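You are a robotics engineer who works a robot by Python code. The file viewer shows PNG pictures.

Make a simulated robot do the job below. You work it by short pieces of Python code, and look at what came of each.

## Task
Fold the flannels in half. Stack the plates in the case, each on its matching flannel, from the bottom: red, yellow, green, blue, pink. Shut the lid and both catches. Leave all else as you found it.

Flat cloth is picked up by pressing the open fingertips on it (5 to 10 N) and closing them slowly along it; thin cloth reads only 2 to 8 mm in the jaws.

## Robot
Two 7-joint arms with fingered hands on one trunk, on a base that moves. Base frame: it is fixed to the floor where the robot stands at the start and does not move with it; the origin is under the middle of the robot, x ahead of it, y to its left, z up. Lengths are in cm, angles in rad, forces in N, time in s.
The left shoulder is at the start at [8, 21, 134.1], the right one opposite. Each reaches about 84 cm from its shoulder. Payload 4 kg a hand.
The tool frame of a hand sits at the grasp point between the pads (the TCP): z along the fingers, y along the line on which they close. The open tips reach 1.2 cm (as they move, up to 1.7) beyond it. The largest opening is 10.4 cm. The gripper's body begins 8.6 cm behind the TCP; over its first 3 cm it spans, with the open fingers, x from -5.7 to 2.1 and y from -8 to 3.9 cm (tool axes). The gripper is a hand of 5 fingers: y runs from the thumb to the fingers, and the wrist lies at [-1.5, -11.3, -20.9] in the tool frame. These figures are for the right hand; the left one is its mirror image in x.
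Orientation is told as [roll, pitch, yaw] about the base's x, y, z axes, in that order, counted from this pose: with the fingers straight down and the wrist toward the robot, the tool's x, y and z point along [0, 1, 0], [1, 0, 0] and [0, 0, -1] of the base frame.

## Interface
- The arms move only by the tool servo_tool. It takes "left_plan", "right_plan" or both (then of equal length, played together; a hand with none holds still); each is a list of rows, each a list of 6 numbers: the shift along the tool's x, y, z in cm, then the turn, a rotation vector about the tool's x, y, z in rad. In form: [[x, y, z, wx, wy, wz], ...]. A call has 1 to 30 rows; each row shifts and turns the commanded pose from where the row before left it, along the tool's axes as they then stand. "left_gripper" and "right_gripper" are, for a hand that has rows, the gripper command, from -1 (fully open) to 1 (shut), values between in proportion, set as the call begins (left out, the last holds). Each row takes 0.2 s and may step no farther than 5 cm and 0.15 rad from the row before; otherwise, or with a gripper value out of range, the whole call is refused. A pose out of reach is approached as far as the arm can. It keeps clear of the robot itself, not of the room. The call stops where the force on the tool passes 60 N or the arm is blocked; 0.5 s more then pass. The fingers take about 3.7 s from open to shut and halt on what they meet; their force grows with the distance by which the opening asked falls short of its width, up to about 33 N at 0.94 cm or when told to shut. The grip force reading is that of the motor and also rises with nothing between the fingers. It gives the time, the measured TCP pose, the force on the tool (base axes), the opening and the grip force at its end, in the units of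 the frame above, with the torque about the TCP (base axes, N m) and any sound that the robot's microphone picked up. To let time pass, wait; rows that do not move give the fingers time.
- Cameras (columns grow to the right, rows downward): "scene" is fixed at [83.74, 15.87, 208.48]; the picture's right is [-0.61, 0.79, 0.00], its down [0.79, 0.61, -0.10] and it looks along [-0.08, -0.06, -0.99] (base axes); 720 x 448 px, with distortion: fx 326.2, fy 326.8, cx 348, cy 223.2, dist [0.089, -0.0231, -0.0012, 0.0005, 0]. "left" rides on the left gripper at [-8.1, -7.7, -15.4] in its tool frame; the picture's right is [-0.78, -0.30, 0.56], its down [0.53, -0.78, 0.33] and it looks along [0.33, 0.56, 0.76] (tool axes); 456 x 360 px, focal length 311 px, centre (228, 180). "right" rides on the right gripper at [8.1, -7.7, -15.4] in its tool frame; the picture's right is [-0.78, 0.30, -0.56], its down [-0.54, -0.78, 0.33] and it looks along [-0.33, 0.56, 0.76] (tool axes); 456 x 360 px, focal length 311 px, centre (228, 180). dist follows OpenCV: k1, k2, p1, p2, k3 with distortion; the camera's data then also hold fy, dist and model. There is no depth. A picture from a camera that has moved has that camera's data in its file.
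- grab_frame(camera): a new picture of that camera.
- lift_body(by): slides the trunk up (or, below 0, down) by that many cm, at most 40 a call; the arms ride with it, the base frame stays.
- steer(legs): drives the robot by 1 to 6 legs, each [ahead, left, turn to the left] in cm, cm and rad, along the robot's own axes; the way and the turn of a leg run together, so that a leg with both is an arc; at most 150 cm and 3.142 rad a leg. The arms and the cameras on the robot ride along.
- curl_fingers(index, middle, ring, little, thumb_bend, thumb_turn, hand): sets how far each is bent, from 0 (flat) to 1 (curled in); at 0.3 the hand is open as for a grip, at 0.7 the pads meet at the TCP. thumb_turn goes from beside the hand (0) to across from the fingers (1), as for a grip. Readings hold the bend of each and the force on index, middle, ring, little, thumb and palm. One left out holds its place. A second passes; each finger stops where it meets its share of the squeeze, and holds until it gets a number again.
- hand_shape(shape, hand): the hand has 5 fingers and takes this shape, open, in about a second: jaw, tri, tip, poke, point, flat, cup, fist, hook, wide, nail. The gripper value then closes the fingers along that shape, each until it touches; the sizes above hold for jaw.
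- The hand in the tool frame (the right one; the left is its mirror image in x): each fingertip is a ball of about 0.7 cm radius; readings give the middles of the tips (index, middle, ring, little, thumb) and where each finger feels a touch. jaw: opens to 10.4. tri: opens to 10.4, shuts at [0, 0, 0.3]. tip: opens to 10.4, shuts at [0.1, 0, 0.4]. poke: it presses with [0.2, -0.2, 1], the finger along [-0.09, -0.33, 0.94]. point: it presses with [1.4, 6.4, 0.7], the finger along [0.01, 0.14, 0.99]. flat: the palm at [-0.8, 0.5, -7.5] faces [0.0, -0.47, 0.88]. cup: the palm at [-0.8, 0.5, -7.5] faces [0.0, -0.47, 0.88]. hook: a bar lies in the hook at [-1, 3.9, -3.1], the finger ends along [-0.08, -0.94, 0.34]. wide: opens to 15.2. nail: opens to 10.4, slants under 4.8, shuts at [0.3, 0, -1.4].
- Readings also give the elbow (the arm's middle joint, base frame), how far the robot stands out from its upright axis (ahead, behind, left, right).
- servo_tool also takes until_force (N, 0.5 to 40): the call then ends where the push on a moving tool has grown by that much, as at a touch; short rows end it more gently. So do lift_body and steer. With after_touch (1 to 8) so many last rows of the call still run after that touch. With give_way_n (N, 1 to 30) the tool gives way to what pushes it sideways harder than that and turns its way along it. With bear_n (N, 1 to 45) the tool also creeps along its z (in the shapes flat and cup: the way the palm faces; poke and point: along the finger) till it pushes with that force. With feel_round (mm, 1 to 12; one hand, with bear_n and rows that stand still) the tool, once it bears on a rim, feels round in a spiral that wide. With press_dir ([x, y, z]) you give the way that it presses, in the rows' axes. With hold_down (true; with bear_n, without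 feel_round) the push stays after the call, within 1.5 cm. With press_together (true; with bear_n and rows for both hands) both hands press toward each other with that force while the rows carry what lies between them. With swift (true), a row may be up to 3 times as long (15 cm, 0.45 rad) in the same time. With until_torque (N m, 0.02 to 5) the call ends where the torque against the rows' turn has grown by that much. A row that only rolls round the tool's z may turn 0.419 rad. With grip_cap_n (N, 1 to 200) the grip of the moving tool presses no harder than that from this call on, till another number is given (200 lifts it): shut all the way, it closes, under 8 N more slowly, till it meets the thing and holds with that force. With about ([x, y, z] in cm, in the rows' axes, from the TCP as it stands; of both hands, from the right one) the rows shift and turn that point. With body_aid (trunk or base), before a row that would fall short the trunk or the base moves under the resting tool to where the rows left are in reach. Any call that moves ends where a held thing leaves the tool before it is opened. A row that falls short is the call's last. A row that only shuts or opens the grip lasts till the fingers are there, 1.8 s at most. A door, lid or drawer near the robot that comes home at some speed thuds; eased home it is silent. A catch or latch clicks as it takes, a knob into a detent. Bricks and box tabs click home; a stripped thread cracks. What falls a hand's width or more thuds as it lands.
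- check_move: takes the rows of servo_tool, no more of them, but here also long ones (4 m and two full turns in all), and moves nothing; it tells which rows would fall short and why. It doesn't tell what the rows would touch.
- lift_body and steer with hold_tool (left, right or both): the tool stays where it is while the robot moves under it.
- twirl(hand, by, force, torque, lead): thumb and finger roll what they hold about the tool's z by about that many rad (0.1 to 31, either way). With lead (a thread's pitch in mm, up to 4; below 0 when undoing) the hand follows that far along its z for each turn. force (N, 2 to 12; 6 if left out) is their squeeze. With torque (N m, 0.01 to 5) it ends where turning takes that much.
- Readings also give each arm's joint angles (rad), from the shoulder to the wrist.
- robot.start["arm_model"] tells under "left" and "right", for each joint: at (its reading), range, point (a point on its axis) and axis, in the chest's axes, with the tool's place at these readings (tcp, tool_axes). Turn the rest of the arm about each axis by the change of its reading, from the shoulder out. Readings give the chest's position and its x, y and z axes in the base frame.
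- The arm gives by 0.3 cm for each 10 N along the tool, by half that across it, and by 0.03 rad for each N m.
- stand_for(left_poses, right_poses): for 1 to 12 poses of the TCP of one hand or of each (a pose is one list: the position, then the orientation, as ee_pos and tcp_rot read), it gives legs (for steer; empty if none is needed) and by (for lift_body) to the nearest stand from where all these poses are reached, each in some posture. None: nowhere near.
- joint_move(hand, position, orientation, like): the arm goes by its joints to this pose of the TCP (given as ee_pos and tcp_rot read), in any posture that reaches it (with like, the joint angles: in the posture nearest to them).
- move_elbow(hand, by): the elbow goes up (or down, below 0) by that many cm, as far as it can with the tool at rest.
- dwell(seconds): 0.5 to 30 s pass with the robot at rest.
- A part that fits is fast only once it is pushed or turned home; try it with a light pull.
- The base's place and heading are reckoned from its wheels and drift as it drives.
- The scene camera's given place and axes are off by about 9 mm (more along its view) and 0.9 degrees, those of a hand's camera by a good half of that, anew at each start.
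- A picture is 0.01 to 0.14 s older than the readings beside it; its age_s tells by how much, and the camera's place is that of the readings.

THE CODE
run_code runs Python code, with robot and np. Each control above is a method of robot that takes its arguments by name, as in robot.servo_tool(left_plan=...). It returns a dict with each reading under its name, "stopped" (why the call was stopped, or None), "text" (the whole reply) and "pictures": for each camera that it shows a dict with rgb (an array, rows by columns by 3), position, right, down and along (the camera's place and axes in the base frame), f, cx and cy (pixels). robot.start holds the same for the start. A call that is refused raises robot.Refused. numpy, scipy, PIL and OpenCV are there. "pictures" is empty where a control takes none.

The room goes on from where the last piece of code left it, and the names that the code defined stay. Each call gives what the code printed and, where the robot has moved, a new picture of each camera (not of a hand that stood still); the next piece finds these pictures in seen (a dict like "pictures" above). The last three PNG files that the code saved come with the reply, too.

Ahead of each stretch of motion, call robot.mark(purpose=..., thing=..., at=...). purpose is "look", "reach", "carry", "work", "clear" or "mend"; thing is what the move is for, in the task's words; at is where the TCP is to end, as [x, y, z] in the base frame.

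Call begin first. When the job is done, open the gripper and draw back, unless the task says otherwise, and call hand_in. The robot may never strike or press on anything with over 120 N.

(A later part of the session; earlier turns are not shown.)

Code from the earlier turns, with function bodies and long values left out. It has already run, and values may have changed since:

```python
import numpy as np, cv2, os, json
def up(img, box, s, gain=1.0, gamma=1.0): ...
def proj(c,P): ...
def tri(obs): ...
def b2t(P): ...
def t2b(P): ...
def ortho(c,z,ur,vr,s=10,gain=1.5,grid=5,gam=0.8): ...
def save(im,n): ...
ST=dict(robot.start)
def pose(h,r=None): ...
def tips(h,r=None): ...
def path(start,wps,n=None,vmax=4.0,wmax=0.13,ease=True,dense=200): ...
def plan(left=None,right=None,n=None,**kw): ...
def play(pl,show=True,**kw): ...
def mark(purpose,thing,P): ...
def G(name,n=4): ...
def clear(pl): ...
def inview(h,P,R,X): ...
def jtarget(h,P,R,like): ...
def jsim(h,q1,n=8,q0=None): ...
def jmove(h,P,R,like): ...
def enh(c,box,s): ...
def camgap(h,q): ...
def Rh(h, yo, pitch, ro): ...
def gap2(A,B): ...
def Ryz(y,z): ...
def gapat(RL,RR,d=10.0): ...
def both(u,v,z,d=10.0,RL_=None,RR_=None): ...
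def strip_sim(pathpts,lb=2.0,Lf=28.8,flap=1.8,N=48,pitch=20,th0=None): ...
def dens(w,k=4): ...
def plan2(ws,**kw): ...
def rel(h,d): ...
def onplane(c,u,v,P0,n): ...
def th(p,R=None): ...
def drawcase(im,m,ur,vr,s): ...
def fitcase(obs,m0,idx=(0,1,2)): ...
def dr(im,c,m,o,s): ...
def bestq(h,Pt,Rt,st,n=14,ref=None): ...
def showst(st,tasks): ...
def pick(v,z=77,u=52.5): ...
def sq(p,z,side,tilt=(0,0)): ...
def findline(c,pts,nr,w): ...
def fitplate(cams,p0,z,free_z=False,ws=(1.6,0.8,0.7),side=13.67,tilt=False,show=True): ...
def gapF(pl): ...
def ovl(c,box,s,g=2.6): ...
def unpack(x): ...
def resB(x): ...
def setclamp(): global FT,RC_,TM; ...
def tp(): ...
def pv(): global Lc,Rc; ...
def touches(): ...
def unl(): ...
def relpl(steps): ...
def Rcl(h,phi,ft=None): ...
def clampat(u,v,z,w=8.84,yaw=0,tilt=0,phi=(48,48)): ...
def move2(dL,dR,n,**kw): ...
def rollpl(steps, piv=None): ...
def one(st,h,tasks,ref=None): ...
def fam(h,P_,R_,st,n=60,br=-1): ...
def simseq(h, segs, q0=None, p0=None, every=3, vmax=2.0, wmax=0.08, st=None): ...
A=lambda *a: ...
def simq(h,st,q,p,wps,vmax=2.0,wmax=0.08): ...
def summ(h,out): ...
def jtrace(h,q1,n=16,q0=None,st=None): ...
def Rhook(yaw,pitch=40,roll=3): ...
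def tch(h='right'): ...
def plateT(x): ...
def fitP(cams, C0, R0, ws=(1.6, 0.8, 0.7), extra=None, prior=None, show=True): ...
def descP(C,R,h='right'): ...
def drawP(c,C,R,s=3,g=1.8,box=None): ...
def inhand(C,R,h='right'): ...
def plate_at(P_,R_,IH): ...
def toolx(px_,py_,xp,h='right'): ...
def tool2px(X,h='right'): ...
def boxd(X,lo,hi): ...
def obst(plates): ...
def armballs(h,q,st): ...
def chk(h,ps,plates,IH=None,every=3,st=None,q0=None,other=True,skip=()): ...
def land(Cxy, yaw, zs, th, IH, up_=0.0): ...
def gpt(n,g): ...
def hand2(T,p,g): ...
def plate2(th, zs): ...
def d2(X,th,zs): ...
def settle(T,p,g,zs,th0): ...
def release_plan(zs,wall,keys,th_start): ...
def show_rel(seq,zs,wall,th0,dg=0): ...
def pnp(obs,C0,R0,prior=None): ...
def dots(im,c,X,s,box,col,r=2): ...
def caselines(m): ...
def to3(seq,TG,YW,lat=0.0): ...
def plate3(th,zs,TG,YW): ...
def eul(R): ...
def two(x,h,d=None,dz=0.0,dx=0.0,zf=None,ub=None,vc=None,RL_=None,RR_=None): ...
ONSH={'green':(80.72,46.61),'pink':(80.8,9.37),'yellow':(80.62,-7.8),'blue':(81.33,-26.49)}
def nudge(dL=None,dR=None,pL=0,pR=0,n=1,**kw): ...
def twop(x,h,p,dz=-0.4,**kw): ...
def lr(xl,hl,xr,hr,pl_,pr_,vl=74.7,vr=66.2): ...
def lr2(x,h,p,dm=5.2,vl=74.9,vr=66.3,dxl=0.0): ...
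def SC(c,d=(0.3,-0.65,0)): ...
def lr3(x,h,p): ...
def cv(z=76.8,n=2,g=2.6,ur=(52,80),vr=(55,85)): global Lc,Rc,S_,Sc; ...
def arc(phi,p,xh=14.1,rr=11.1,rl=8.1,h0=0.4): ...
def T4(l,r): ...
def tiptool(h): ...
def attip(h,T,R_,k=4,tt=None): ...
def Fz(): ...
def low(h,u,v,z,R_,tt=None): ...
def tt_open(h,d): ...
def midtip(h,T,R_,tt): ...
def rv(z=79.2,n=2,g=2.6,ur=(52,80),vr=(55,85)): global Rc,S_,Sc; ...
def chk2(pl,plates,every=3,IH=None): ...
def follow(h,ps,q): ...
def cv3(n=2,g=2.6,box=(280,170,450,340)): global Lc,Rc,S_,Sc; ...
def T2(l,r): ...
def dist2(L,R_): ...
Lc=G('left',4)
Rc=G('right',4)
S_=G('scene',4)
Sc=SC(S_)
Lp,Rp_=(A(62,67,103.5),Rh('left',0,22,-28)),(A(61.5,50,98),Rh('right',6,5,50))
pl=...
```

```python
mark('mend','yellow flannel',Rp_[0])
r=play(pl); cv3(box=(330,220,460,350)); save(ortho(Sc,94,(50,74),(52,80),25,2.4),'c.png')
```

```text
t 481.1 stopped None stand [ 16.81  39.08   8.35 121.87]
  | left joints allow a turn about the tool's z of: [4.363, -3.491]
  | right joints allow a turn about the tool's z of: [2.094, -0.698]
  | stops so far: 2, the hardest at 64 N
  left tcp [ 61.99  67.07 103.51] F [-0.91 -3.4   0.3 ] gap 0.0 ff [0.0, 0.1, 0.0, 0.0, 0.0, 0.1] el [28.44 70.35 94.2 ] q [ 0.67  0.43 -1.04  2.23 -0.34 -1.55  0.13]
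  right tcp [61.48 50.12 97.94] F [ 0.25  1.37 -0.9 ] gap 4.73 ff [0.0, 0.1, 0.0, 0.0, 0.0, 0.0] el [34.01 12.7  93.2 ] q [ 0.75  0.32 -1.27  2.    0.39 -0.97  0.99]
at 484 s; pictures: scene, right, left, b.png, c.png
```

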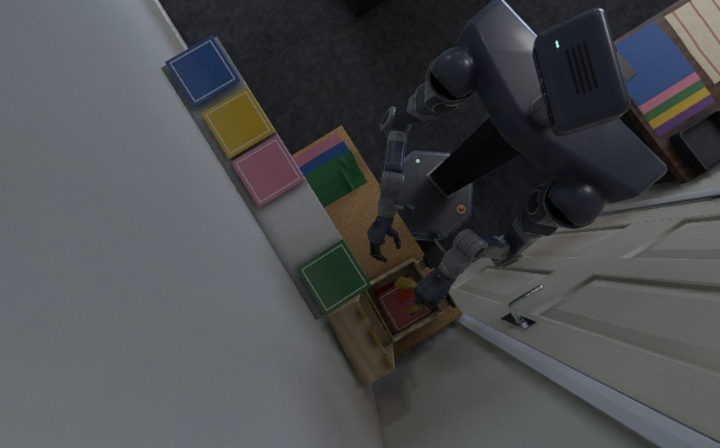

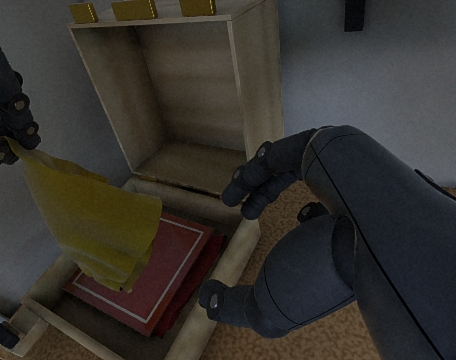

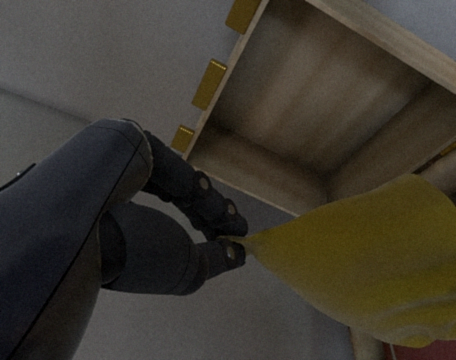

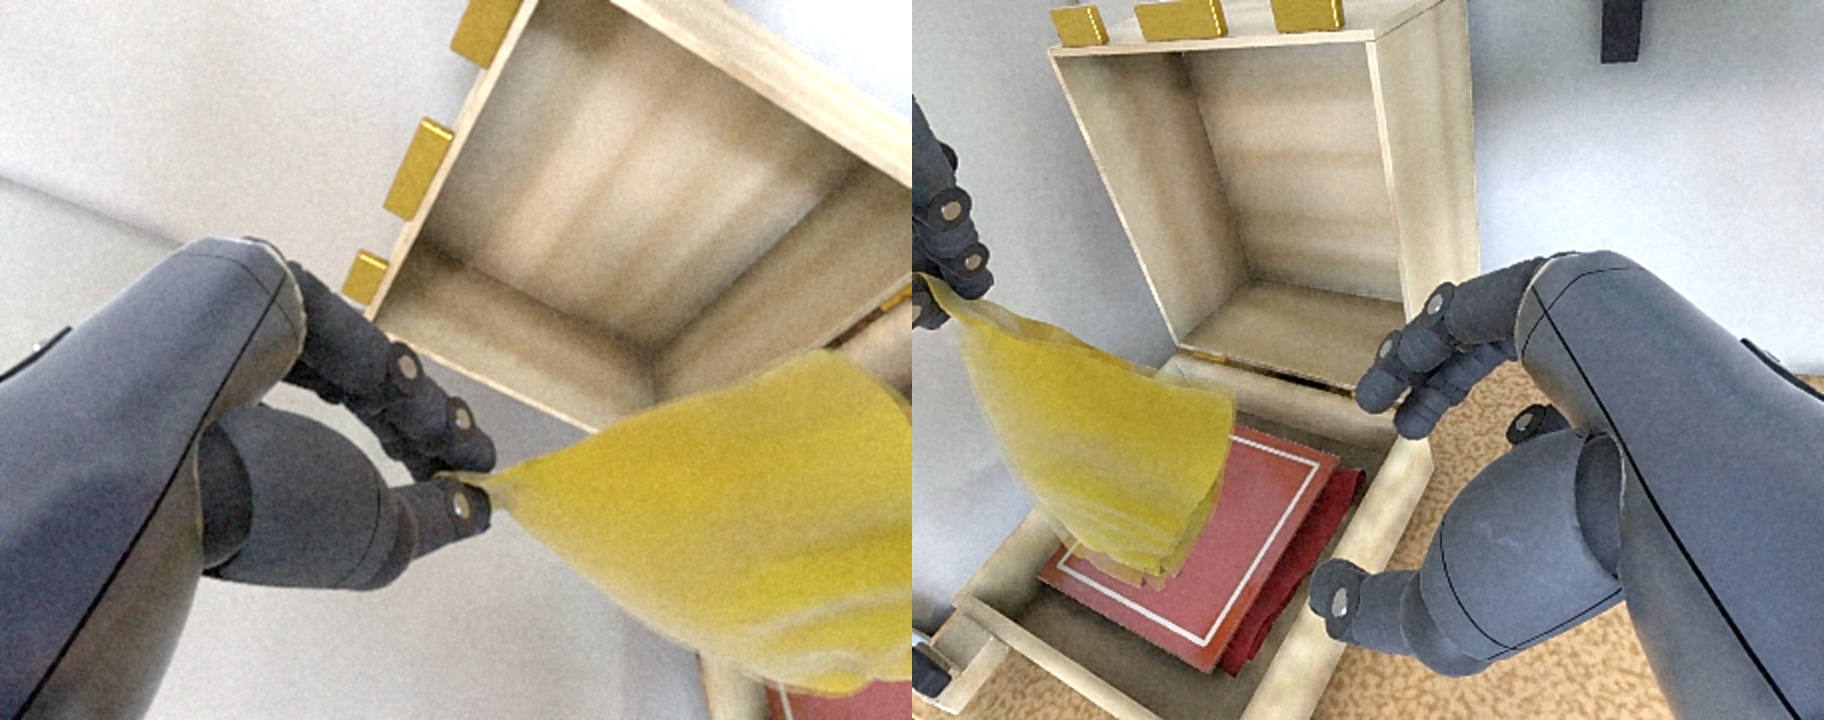

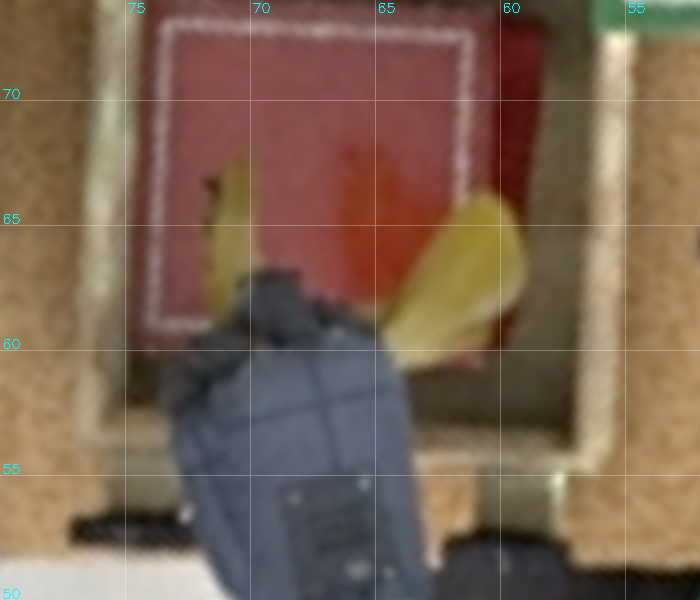

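```python
save(np.hstack([up(Lc['rgb'],(300,150,456,360),4,2.6,0.9),up(Rc['rgb'],(0,110,210,320),4,2.6,0.9)]),'a.png')
for n,l,r in [('corner',(830,350),(1235,392)),('bump',(668,400),(1060,328))]:
    print(n,*T2(l,r))
print(tips('left')[[0,1,4]])
```

```text
corner [65.6  59.88 94.13] [array([-7.3, -3.1]), array([1. , 4.7])]
bump [ 60.72  60.09 101.97] [array([-19.1, -10. ]), array([ 3.8, 13.8])]
[[ 62.6   66.53 102.94]
 [ 62.35  68.05 103.41]
 [ 61.23  67.27 102.88]]
at 484 s; pictures: a.png
```

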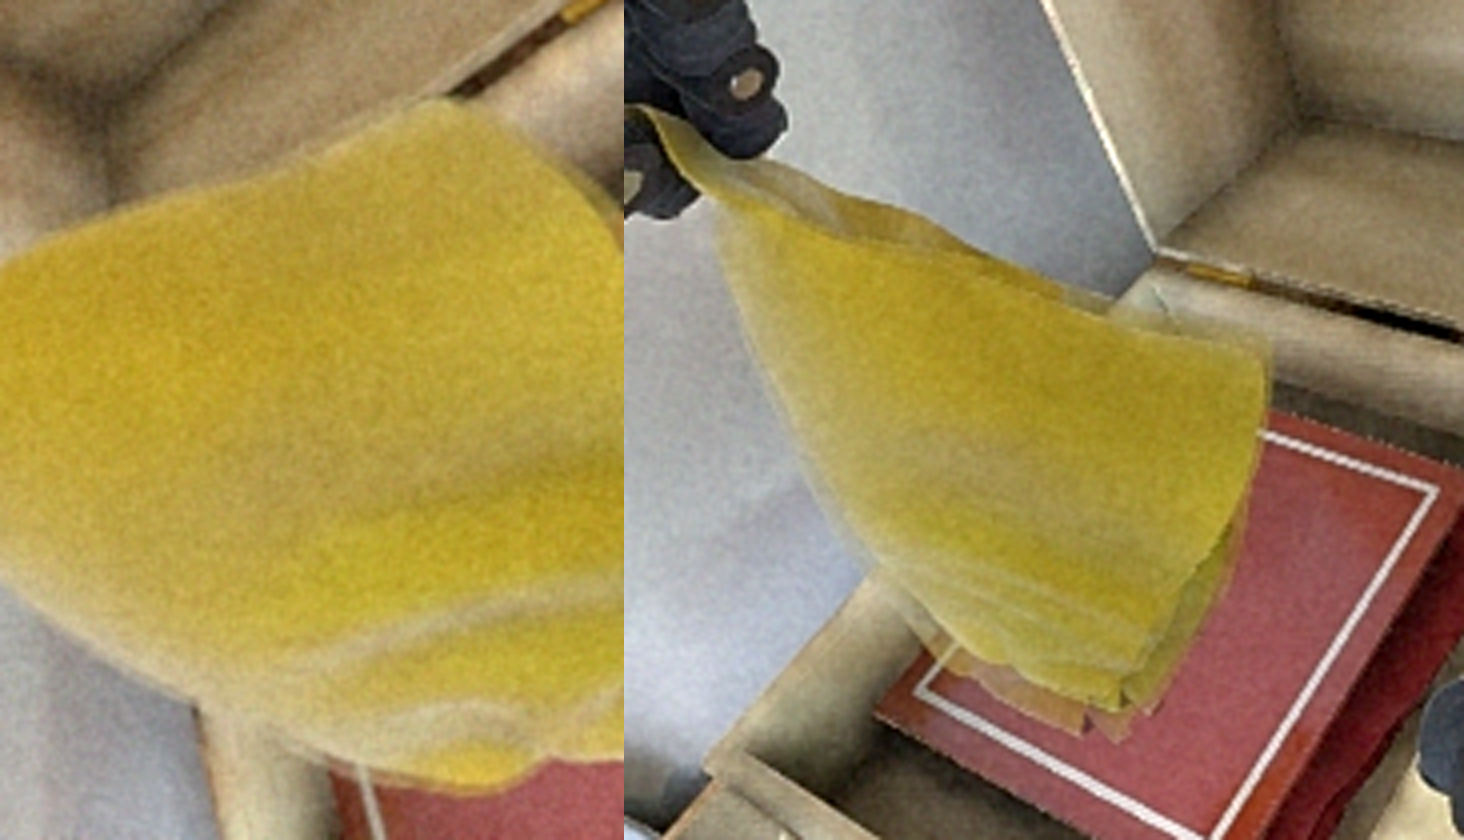

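```python
prev=None
for i in range(8):
    Rc=G('right',1); im=cv2.GaussianBlur(Rc['rgb'][120:310,0:190].astype(np.float32),(0,0),2)
    if prev is not None: print(round(float((np.abs(im-prev).max(2)>8).mean()),4),end=' ')
    prev=im
Lc=G('left',1); Rc=G('right',1); S_=G('scene',2); Sc=SC(S_)
save(np.hstack([up(Lc['rgb'],(300,150,456,360),4,2.6,0.9),up(Rc['rgb'],(0,110,210,320),4,2.6,0.9)]),'a.png'); save(ortho(Sc,93,(50,74),(52,80),25,2.4),'c.png')
```

```text
0.0 0.0 0.0 0.0 0.0 0.0 0.0
at 484 s; pictures: a.png, c.png
```

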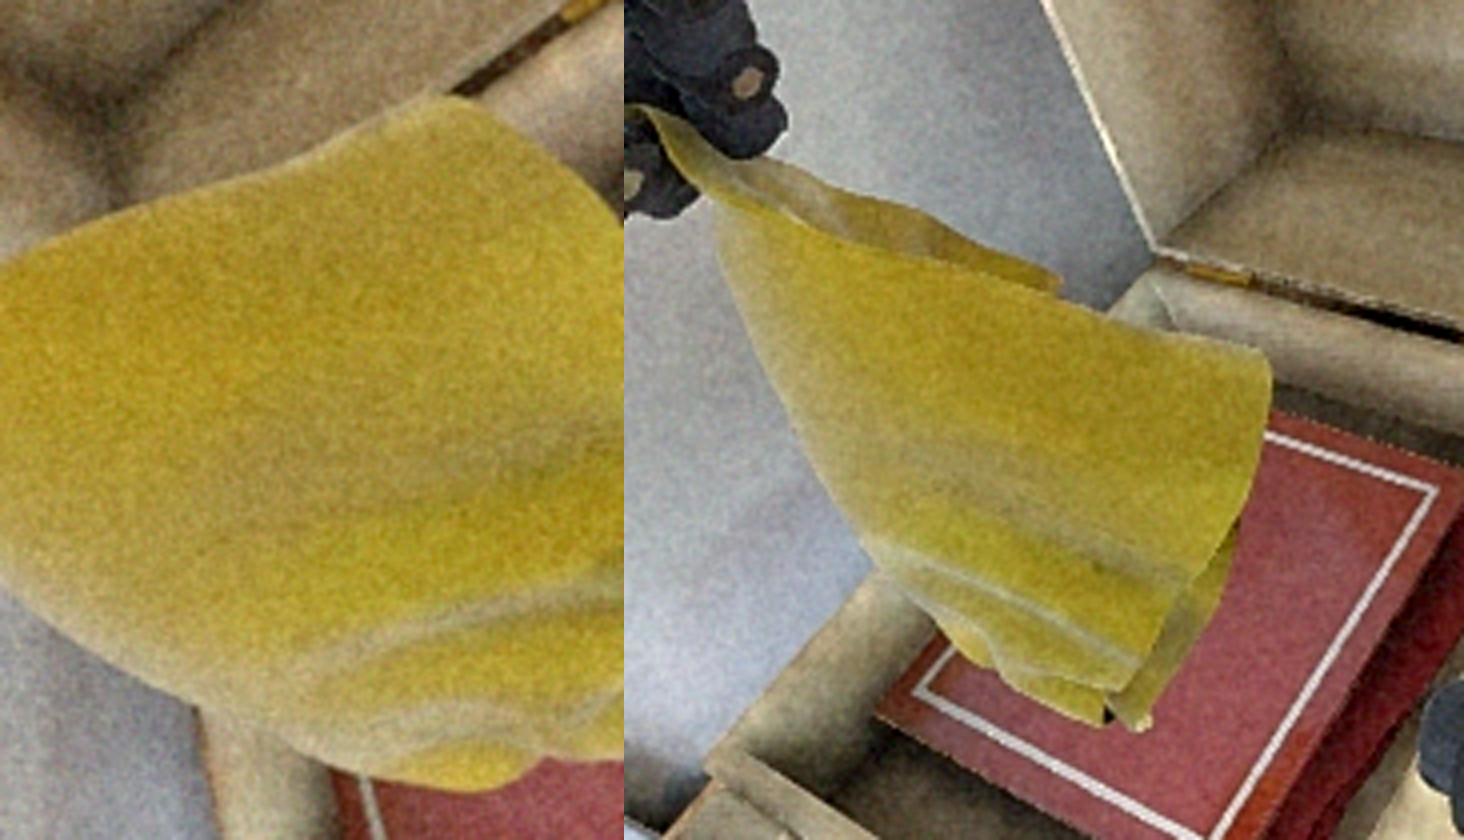

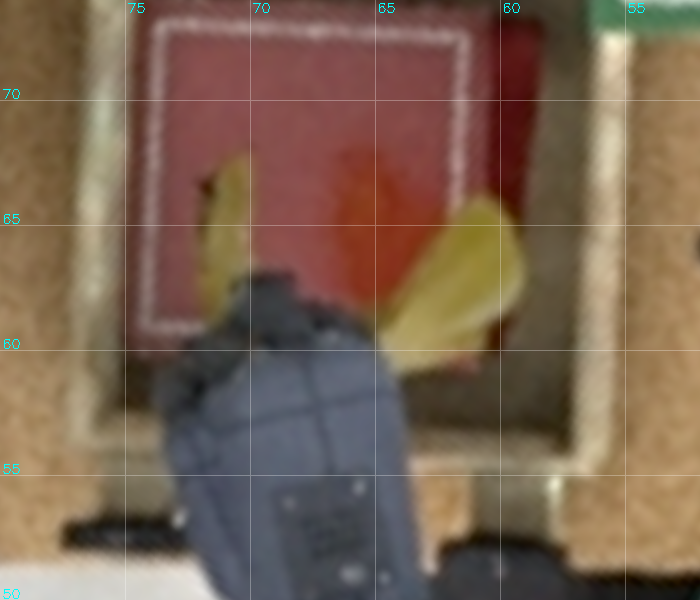

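```python
def T3(l,r,s=None):
    ob=[(Lc,*l)] if l is not None else []
    if r is not None: ob.append((Rc,*r))
    if s is not None: ob.append((Sc,*proj(Sc,t2b(A(*s)))[0]))
    P,e=tri(ob); return np.round(b2t(P),2),e
print(T3((413.75,174.5),(160.25,198),(66.3,60.5,93)),T3(None,(160.25,198),(66.3,60.5,93)),T3((413.75,174.5),None,(66.3,60.5,93)))
for Lp,Rp_ in[((A(65,60,103.5),Rh('left',65,22,-28)),(A(61.5,45,98),Rh('right',18,-4,55))),((A(66,62,103),Rh('left',60,20,-32)),(A(62,47,97.5),Rh('right',20,-4,55)))]:
    pl=plan(left=[Lp],right=[Rp_],vmax=1.6,wmax=0.1)
    print(chk2(pl,ONSH,every=4))
```

```text
(array([66.19, 60.43, 93.37]), [array([-7.5,  0.5]), array([3.7, 2.3]), array([ 0.3, -0.2])]) (array([66.22, 60.52, 93.72]), [array([ 1.9, -0.5]), array([0.5, 0.1])]) (array([66.33, 60.4 , 92.81]), [array([-1.6,  1.5]), array([-0.3, -0.3])])
 0  l [ 62.1  66.9 103.5] q[ 0.7  0.4 -1.   2.2 -0.3 -1.5  0.1] 7.8 lever#17 r [61.5 50.  97.9] q[ 0.8  0.3 -1.3  2.   0.4 -1.   1. ] 8.8 shelf#6 | apart 7.2
 4  l [ 63.   64.7 103.5] q[ 0.9  0.4 -1.   2.2  0.1 -1.3 -0.2] 7.6 lever#17 r [61.5 48.4 98. ] q[ 0.8  0.4 -1.3  2.   0.7 -1.   0.9] 8.6 shelf#6 | apart 12.9
 8  l [ 64.   62.4 103.5] q[ 1.   0.5 -1.   2.1  0.7 -1.2 -0.6] 4.7 lever#20 r [61.5 46.7 98. ] q[ 0.9  0.4 -1.2  1.9  0.9 -1.   0.8] 8.2 shelf#5 | apart 12.0
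12  l [ 64.9  60.2 103.5] q[ 1.   0.7 -1.   1.9  1.2 -1.2 -0.9] 0.8 lever#20 r [61.5 45.1 98. ] q[ 0.9  0.5 -1.2  1.9  1.  -1.1  0.7] 7.7 shelf#5 | apart 11.4
13  l [ 65.   60.  103.5] q[ 1.   0.7 -1.   1.9  1.2 -1.2 -0.9] 0.5 lever#20 r [61.5 45.  98. ] q[ 0.9  0.5 -1.2  1.9  1.1 -1.1  0.7] 7.7 shelf#5 | apart 11.3
0.5165515223951038
 0  l [ 62.1  66.9 103.5] q[ 0.7  0.4 -1.   2.2 -0.3 -1.5  0.1] 7.8 lever#17 r [61.5 50.  97.9] q[ 0.8  0.3 -1.3  2.   0.4 -1.   1. ] 8.8 shelf#6 | apart 7.2
 4  l [ 63.5  65.2 103.3] q[ 0.9  0.4 -1.   2.2  0.1 -1.3 -0.2] 7.6 lever#17 r [61.7 49.  97.8] q[ 0.8  0.4 -1.2  1.9  0.7 -1.   0.9] 8.5 shelf#6 | apart 12.8
 8  l [ 64.9  63.4 103.1] q[ 1.   0.5 -1.   2.1  0.6 -1.2 -0.6] 4.5 lever#20 r [61.9 47.9 97.6] q[ 0.8  0.5 -1.2  1.9  0.9 -1.   0.8] 7.9 shelf#5 | apart 11.8
12  l [ 66.  62. 103.] q[ 1.   0.6 -1.   2.   1.  -1.1 -0.9] 0.9 lever#20 r [62.  47.  97.5] q[ 0.8  0.5 -1.2  1.8  1.1 -1.   0.7] 7.4 shelf#5 | apart 11.3
0.9037437214926056
at 484 s; pictures: none, as the robot has not moved
```

```python
PL=pose('left'); PR=pose('right')
for Lp,Rp_ in[((A(63.5,55,103),Rh('left',55,22,-28)),(A(61.5,40.5,97),Rh('right',25,-4,52))),((A(63,54,103),Rh('left',60,22,-30)),(A(61,39.5,97),Rh('right',25,-4,52)))]:
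    pl=plan(left=[Lp],right=[Rp_],vmax=1.3,wmax=0.08)
    print(chk2(pl,ONSH,every=4))
```

```text
0  l [ 62.   66.7 103.5] q[ 0.7  0.4 -1.   2.2 -0.3 -1.5  0.1] 7.8 lever#17 r [61.5 49.8 97.9] q[ 0.8  0.3 -1.3  2.   0.4 -1.   1. ] 8.8 shelf#6 | apart 7.1
 4  l [ 62.5  63.  103.3] q[ 0.8  0.4 -1.1  2.2 -0.  -1.4 -0.1] 8.1 lever#17 r [61.5 46.9 97.6] q[ 0.9  0.4 -1.3  2.   0.8 -1.   0.8] 8.6 shelf#6 | apart 12.6
 8  l [ 63.   59.1 103.2] q[ 0.9  0.4 -1.1  2.2  0.3 -1.2 -0.3] 7.1 lever#17 r [61.5 43.7 97.3] q[ 1.   0.5 -1.2  1.9  1.  -1.1  0.6] 7.9 shelf#5 | apart 11.7
12  l [ 63.5  55.3 103. ] q[ 0.9  0.5 -1.1  2.1  0.7 -1.2 -0.6] 4.8 lever#17 r [61.5 40.8 97. ] q[ 1.   0.6 -1.2  1.8  1.3 -1.2  0.4] 7.4 shelf#5 | apart 10.8
13  l [ 63.5  55.  103. ] q[ 0.9  0.5 -1.1  2.1  0.7 -1.2 -0.6] 4.6 lever#17 r [61.5 40.5 97. ] q[ 1.   0.6 -1.2  1.8  1.3 -1.2  0.4] 7.4 shelf#5 | apart 10.7
4.610708799820134
 0  l [ 62.   66.7 103.5] q[ 0.7  0.4 -1.   2.2 -0.3 -1.5  0.1] 7.8 lever#17 r [61.5 49.8 97.9] q[ 0.8  0.3 -1.3  2.   0.4 -1.   1. ] 8.8 shelf#6 | apart 7.1
 4  l [ 62.3  63.  103.4] q[ 0.8  0.4 -1.1  2.3 -0.1 -1.4 -0.1] 8.4 lever#17 r [61.3 46.8 97.6] q[ 0.9  0.4 -1.3  2.   0.7 -1.   0.8] 8.7 shelf#6 | apart 12.6
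 8  l [ 62.6  59.  103.2] q[ 0.9  0.4 -1.1  2.2  0.3 -1.2 -0.4] 7.7 lever#17 r [61.2 43.6 97.4] q[ 1.   0.5 -1.3  1.9  1.  -1.1  0.6] 8.3 shelf#5 | apart 11.8
12  l [ 62.9  55.1 103. ] q[ 0.9  0.5 -1.1  2.2  0.7 -1.2 -0.6] 5.3 lever#17 r [61.  40.4 97.1] q[ 1.1  0.5 -1.2  1.8  1.2 -1.2  0.4] 7.8 shelf#5 | apart 10.9
14  l [ 63.  54. 103.] q[ 0.9  0.5 -1.1  2.1  0.8 -1.1 -0.7] 4.5 lever#17 r [61.  39.5 97. ] q[ 1.1  0.6 -1.2  1.8  1.3 -1.2  0.4] 7.7 shelf#5 | apart 10.7
4.475249212812708
at 484 s; pictures: none, as the robot has not moved
```

```python
mark('mend','yellow flannel',Rp_[0])
r=play(pl)
def settle(cam='right',k=6):
    prev=None
    for i in range(k):
        im=cv2.GaussianBlur(G(cam,1)['rgb'].astype(np.float32),(0,0),2)
        if prev is not None and (np.abs(im-prev).max(2)>8).mean()<2e-4: break
        prev=im
settle(); cv3(); save(ortho(Sc,93,(48,72),(38,66),25,2.4),'c.png')
```

```text
t 487.3 stopped None stand [ 16.81  39.08   8.35 121.87]
  | left joints allow a turn about the tool's z of: [3.84, -4.887]
  | right joints allow a turn about the tool's z of: [3.142, -2.967]
  | stops so far: 2, the hardest at 64 N
  left tcp [ 62.99  53.89 103.08] F [ 2.16 -3.37  1.4 ] gap 0.0 ff [0.0, 0.0, 0.0, 0.0, 0.0, 0.1] el [26.81 73.91 95.3 ] q [ 0.93  0.51 -1.09  2.15  0.81 -1.17 -0.69]
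  right tcp [60.99 39.43 97.07] F [-0.76  2.7   0.2 ] gap 4.73 ff [0.1, 0.0, 0.0, 0.0, 0.1, 0.0] el [35.25  5.91 96.  ] q [ 1.09  0.55 -1.22  1.84  1.27 -1.23  0.42]
at 488 s; pictures: scene, right, left, b.png, c.png
```

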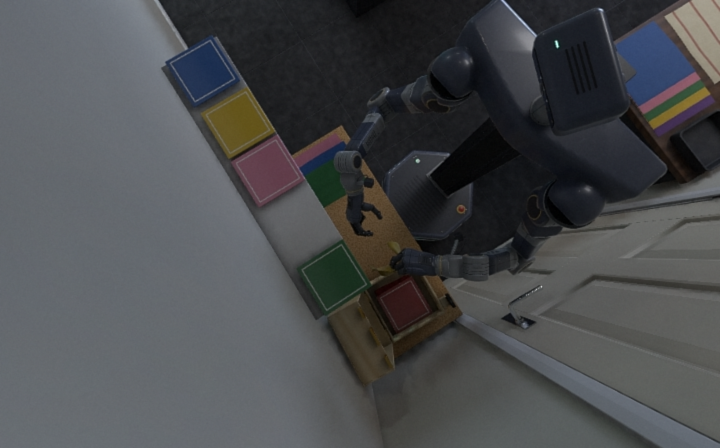

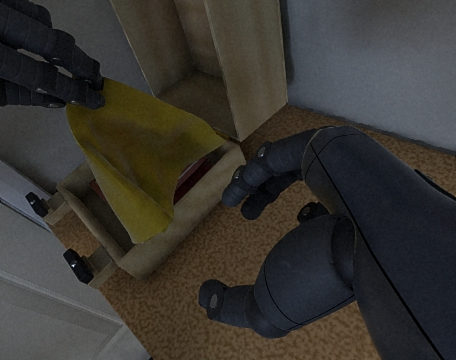

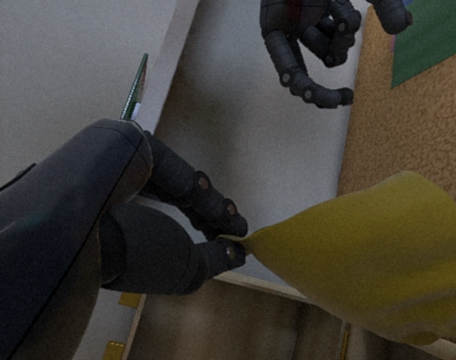

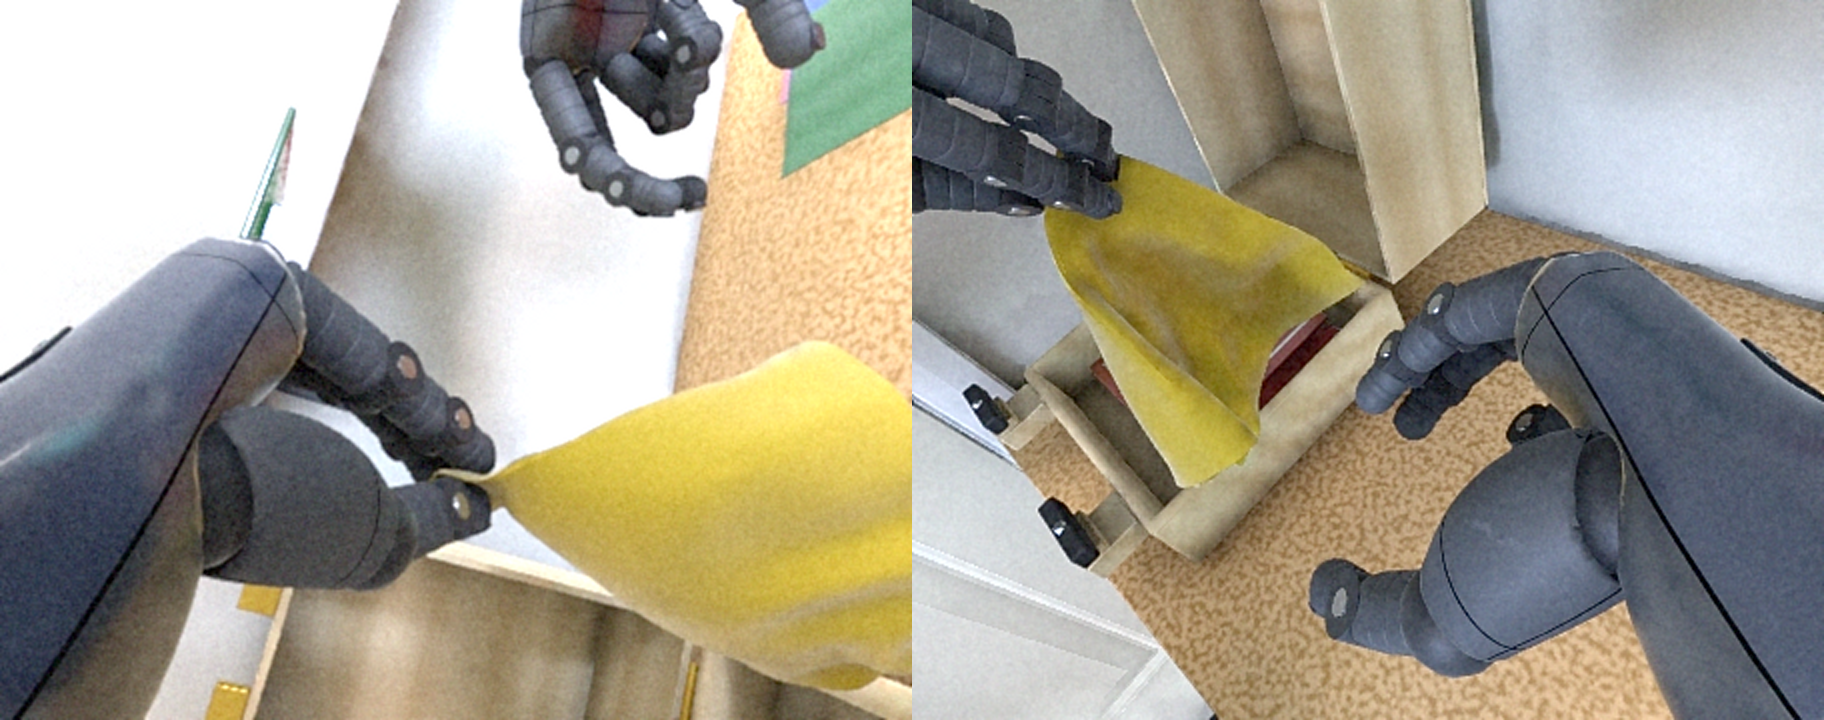

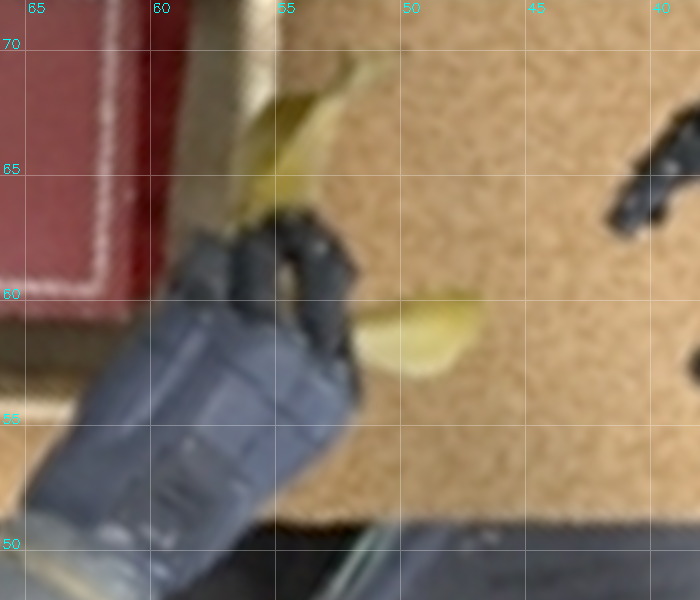

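```python
print(T3((408,171),(134,243.5),(60.2,46.8,93)),T3(None,(134,243.5),(60.2,46.8,93)),T3((408,171),(134,243.5)))
save(np.hstack([up(Lc['rgb'],(300,150,456,360),4,2.6,0.9),up(Rc['rgb'],(40,60,250,270),4,2.6,0.9)]),'a.png')
print(b2t(Lc['position']),b2t(Rc['position']))
```

```text
(array([58.53, 47.18, 94.05]), [array([-2.4, -2.1]), array([ 19.4, -12.4]), array([ 5. , -1.7])]) (array([58.62, 46.88, 94.71]), [array([ 18.4, -15.2]), array([ 4.5, -2.4])]) (array([57.18, 47.61, 94.72]), [array([ 8.1, -3.9]), array([ 0.2, -5.8])])
[ 44.37  55.54 108.78] [ 57.88  29.98 114.01]
at 488 s; pictures: a.png
```

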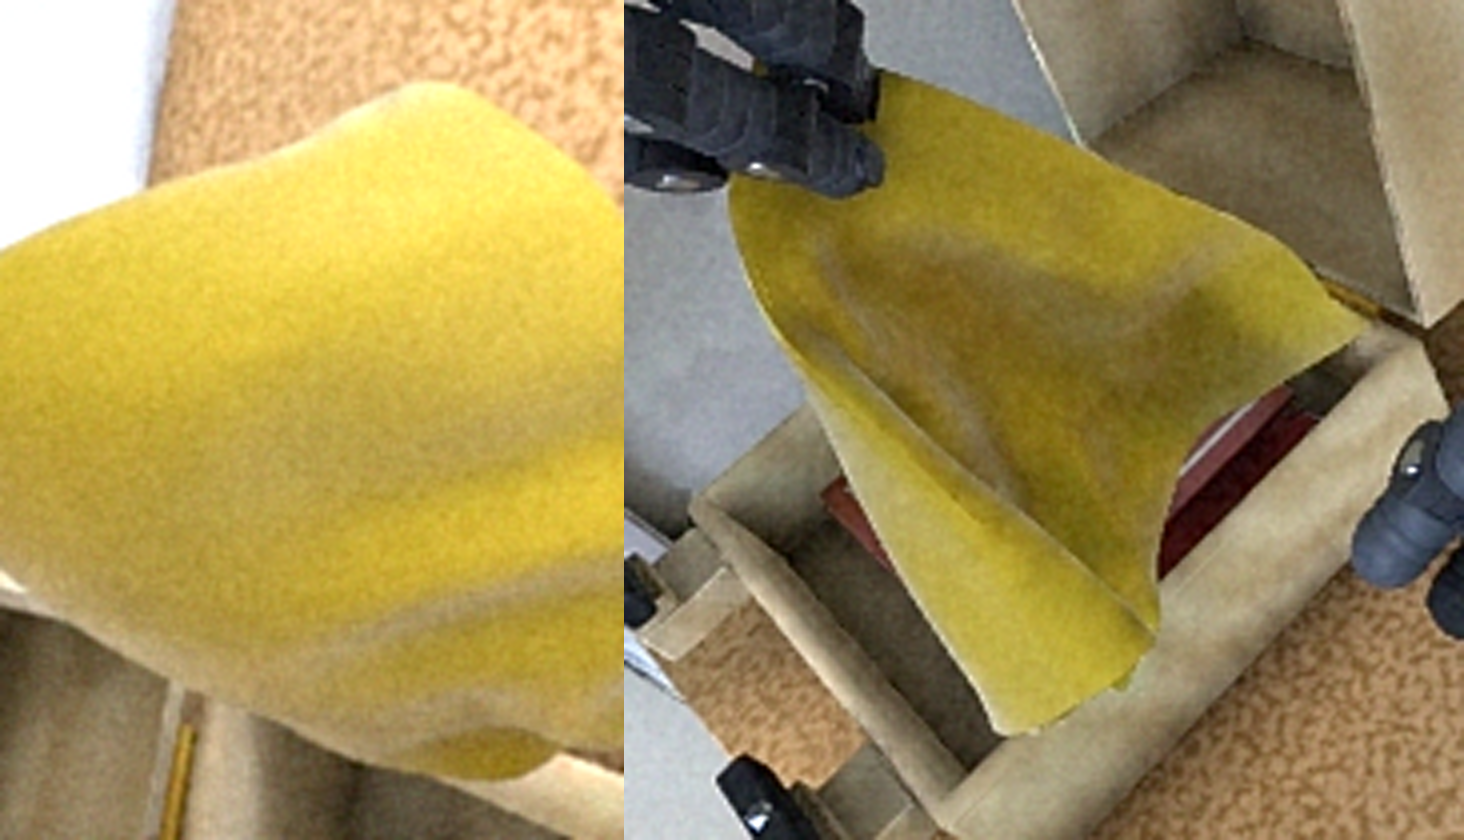

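```python
Cn,e=T3(None,(172.75,218.75),(60.2,46.8,93)); print(Cn,e, T3((408,171),(172.75,218.75),(60.2,46.8,93)))
Pp=pose('left')[0]+pose('left')[1][:,2]*0.3
f=(Pp-Cn); print(np.linalg.norm(f)); f/=np.linalg.norm(f)
# side edge point on the curl: scene outline (57,49.2) with right picture (134,243.5)
E,e=T3(None,(134,243.5),(57.0,49.3,91)); print(E,e)
ed=E-Cn; ed-=f*(ed@f); ed/=np.linalg.norm(ed); n_=np.cross(f,ed); print(f,ed,n_)
Tg=Cn+1.8*f+1.5*ed; print(Tg)
for o in[(25,-10,55),(30,-15,60),(35,-15,60),(30,-20,65)]:
    Rg=Rh('right',*o); q,e=follow('right',path(pose('right'),[(Tg,Rg)],vmax=1.5,wmax=.06),np.array(ST['right_joint angles']))
    print(o,'y.n %.2f z.e %.2f x.f %.2f'%(Rg[:,1]@n_,Rg[:,2]@ed,Rg[:,0]@f),np.round(q,1),round(e,3),dist2(pose('left'),(Tg,Rg)))
```

```text
[60.29 46.77 93.77] [array([ 0., -0.]), array([ 0., -0.])] (array([60.05, 46.87, 92.98]), [array([-9.1,  3.4]), array([1.4, 6.1]), array([ 0.4, -0.1])])
11.87593620390411
[56.96 49.24 92.37] [array([ 2.3, -1.7]), array([ 0.6, -0.3])]
[0.24 0.6  0.76] [-0.74  0.62 -0.25] [-0.63 -0.51  0.59]
[59.61 48.78 94.77]
(25, -10, 55) y.n -0.87 z.e 0.90 x.f 0.94 [ 0.8  0.6 -1.2  1.7  1.1 -1.1  0.7] 0.0 (np.float64(6.170398456583184), np.float64(69.69498562247246))
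(30, -15, 60) y.n -0.92 z.e 0.95 x.f 0.95 [ 0.7  0.6 -1.2  1.6  1.3 -1.1  0.6] 0.0 (np.float64(6.3362354752353305), np.float64(69.69498562247246))
(35, -15, 60) y.n -0.93 z.e 0.96 x.f 0.94 [ 0.7  0.7 -1.2  1.5  1.4 -1.2  0.5] 0.0 (np.float64(6.318459901125701), np.float64(69.69498562247246))
(30, -20, 65) y.n -0.95 z.e 0.97 x.f 0.98 [ 0.7  0.6 -1.2  1.6  1.4 -1.1  0.7] 0.0 (np.float64(6.542759923132554), np.float64(69.69498562247246))
at 488 s; pictures: none, as the robot has not moved
```

```python
Rg=Rh('right',30,-15,60); z_=Rg[:,2]; Tg=A(59.6,48.6,94.6)
wr=[(Tg-6*z_,Rg),(Tg-3.3*z_,Rg),(Tg-0.3*z_,Rg)]
pl=plan(right=wr,vmax=1.4,wmax=0.09)
if chk2(pl,ONSH,every=4)>1.0:
    mark('reach','yellow flannel',wr[-1][0])
    r=play(pl); cv3(); print(tips('right')[[0,1,4]]); save(ortho(Sc,94,(48,72),(38,66),25,2.4),'c.png')
```

```text
0  r [61.3 39.8 97.1] q[ 1.   0.6 -1.2  1.8  1.3 -1.2  0.4] 7.5 shelf#5 | apart 10.4
 4  r [62.9 44.  97.5] q[ 0.8  0.7 -1.1  1.6  1.4 -1.2  0.5] 2.8 shelf#2 | apart 6.9
 8  r [60.5 47.5 95.4] q[ 0.7  0.7 -1.2  1.6  1.4 -1.1  0.6] 4.9 shelf#2 | apart 6.1
10  r [59.8 48.4 94.7] q[ 0.7  0.6 -1.2  1.6  1.3 -1.1  0.6] 5.7 shelf#2 | apart 6.4
t 490.8 stopped None stand [ 16.81  39.08   8.35 121.85]
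  | right joints allow a turn about the tool's z of: [2.618, -2.094]
  | stops so far: 2, the hardest at 64 N
  right tcp [59.73 48.4  94.64] F [-0.26  1.61 -0.1 ] gap 4.73 ff [0.1, 0.1, 0.0, 0.0, 0.1, 0.0] el [40.86  8.31 97.1 ] q [ 0.73  0.62 -1.2   1.64  1.31 -1.13  0.62]
[[62.   50.69 94.33]
 [62.11 49.64 92.97]
 [56.87 47.07 95.32]]
at 491 s; pictures: scene, right, b.png, c.png
```

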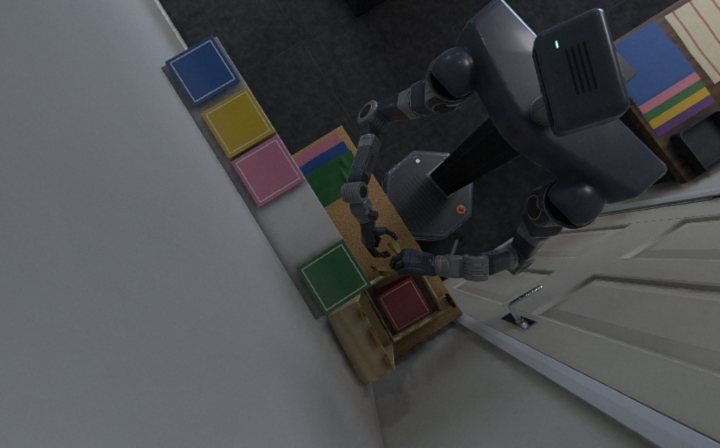

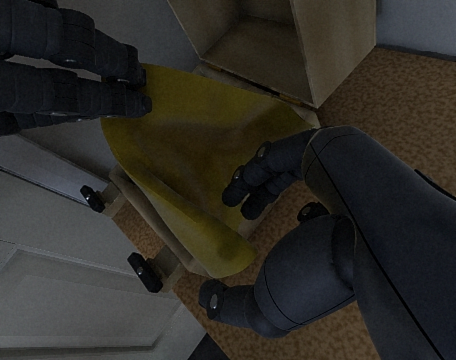

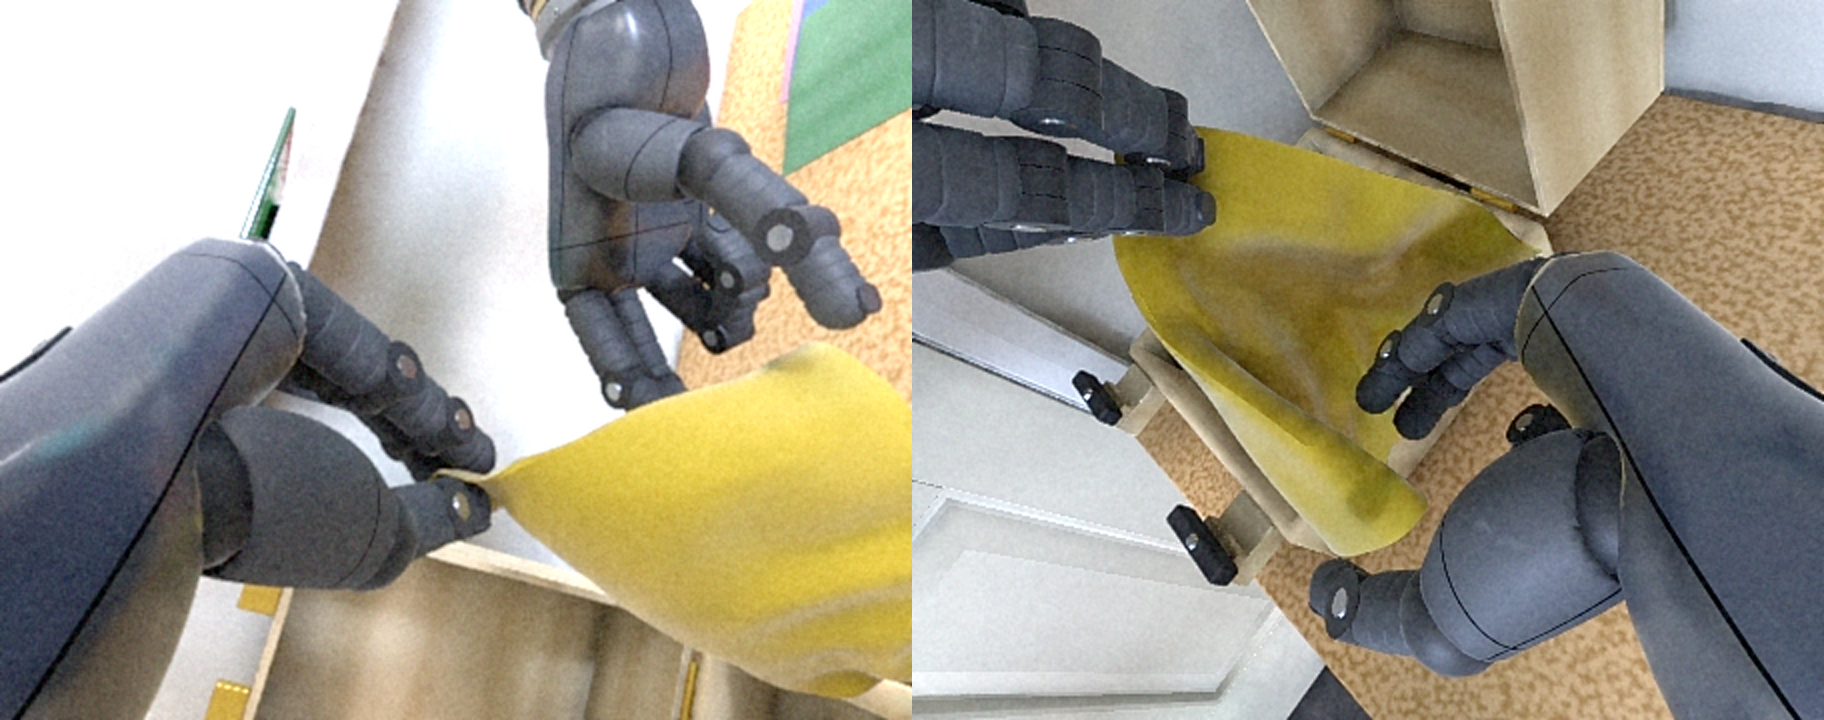

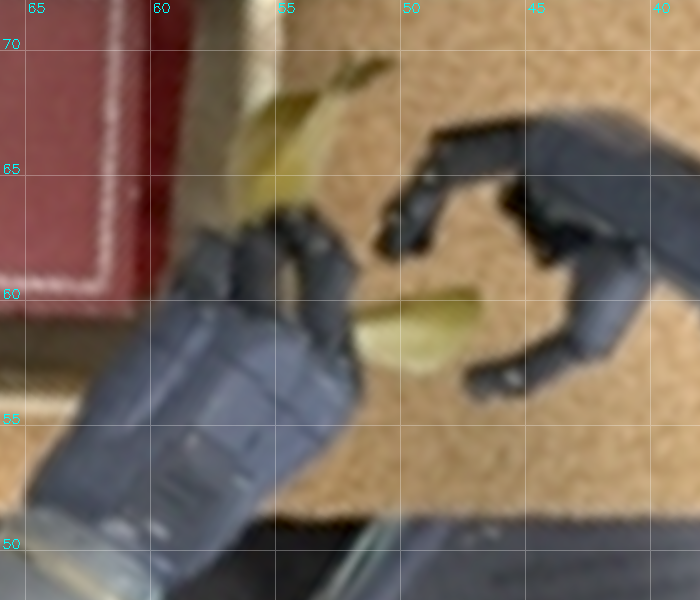

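```python
PR=pose('right'); Pp=PR[0]+0.3*PR[1][:,2]
print(proj(Lc,t2b(Pp))[0]*2,proj(Rc,t2b(Pp))[0]*2+[912,0])
print(T3((408,171),((1427-912)/2,510/2)),T3(None,((1427-912)/2,510/2),(60.3,46.7,94)))
```

```text
[767.8 380.8] [1367.07  481.72]
(array([59.74, 46.91, 92.87]), [array([-4. ,  3.2]), array([0.9, 4.9])]) (array([60.14, 46.73, 93.75]), [array([ 1.5, -1.5]), array([ 0.3, -0.2])])
at 491 s; pictures: none, as the robot has not moved
```

```python
d=0.6*PR[1][:,2]+A(-0.1,0,-0.15)
pl={'right':[(PR[0]+d*min(1,(i+1)/2),PR[1]) for i in range(9)]}
r=play(pl,right_gripper=1.0,grip_cap_n=14); cv3(); print(np.linalg.norm(pose('left')[0]-pose('right')[0]))
```

```text
t 493.0 stopped None stand [ 16.81  39.08   8.35 121.85]
  | right joints allow a turn about the tool's z of: [2.618, -2.094]
  | stops so far: 2, the hardest at 64 N
  right tcp [59.36 48.82 94.21] F [-0.44  1.22 -0.1 ] gap 0.0 ff [0.1, 0.1, 0.0, 0.1, 0.0, 0.0] el [40.57  8.52 96.8 ] q [ 0.73  0.61 -1.21  1.64  1.29 -1.12  0.62]
10.874345957343827
at 494 s; pictures: scene, right, b.png, c.png
```

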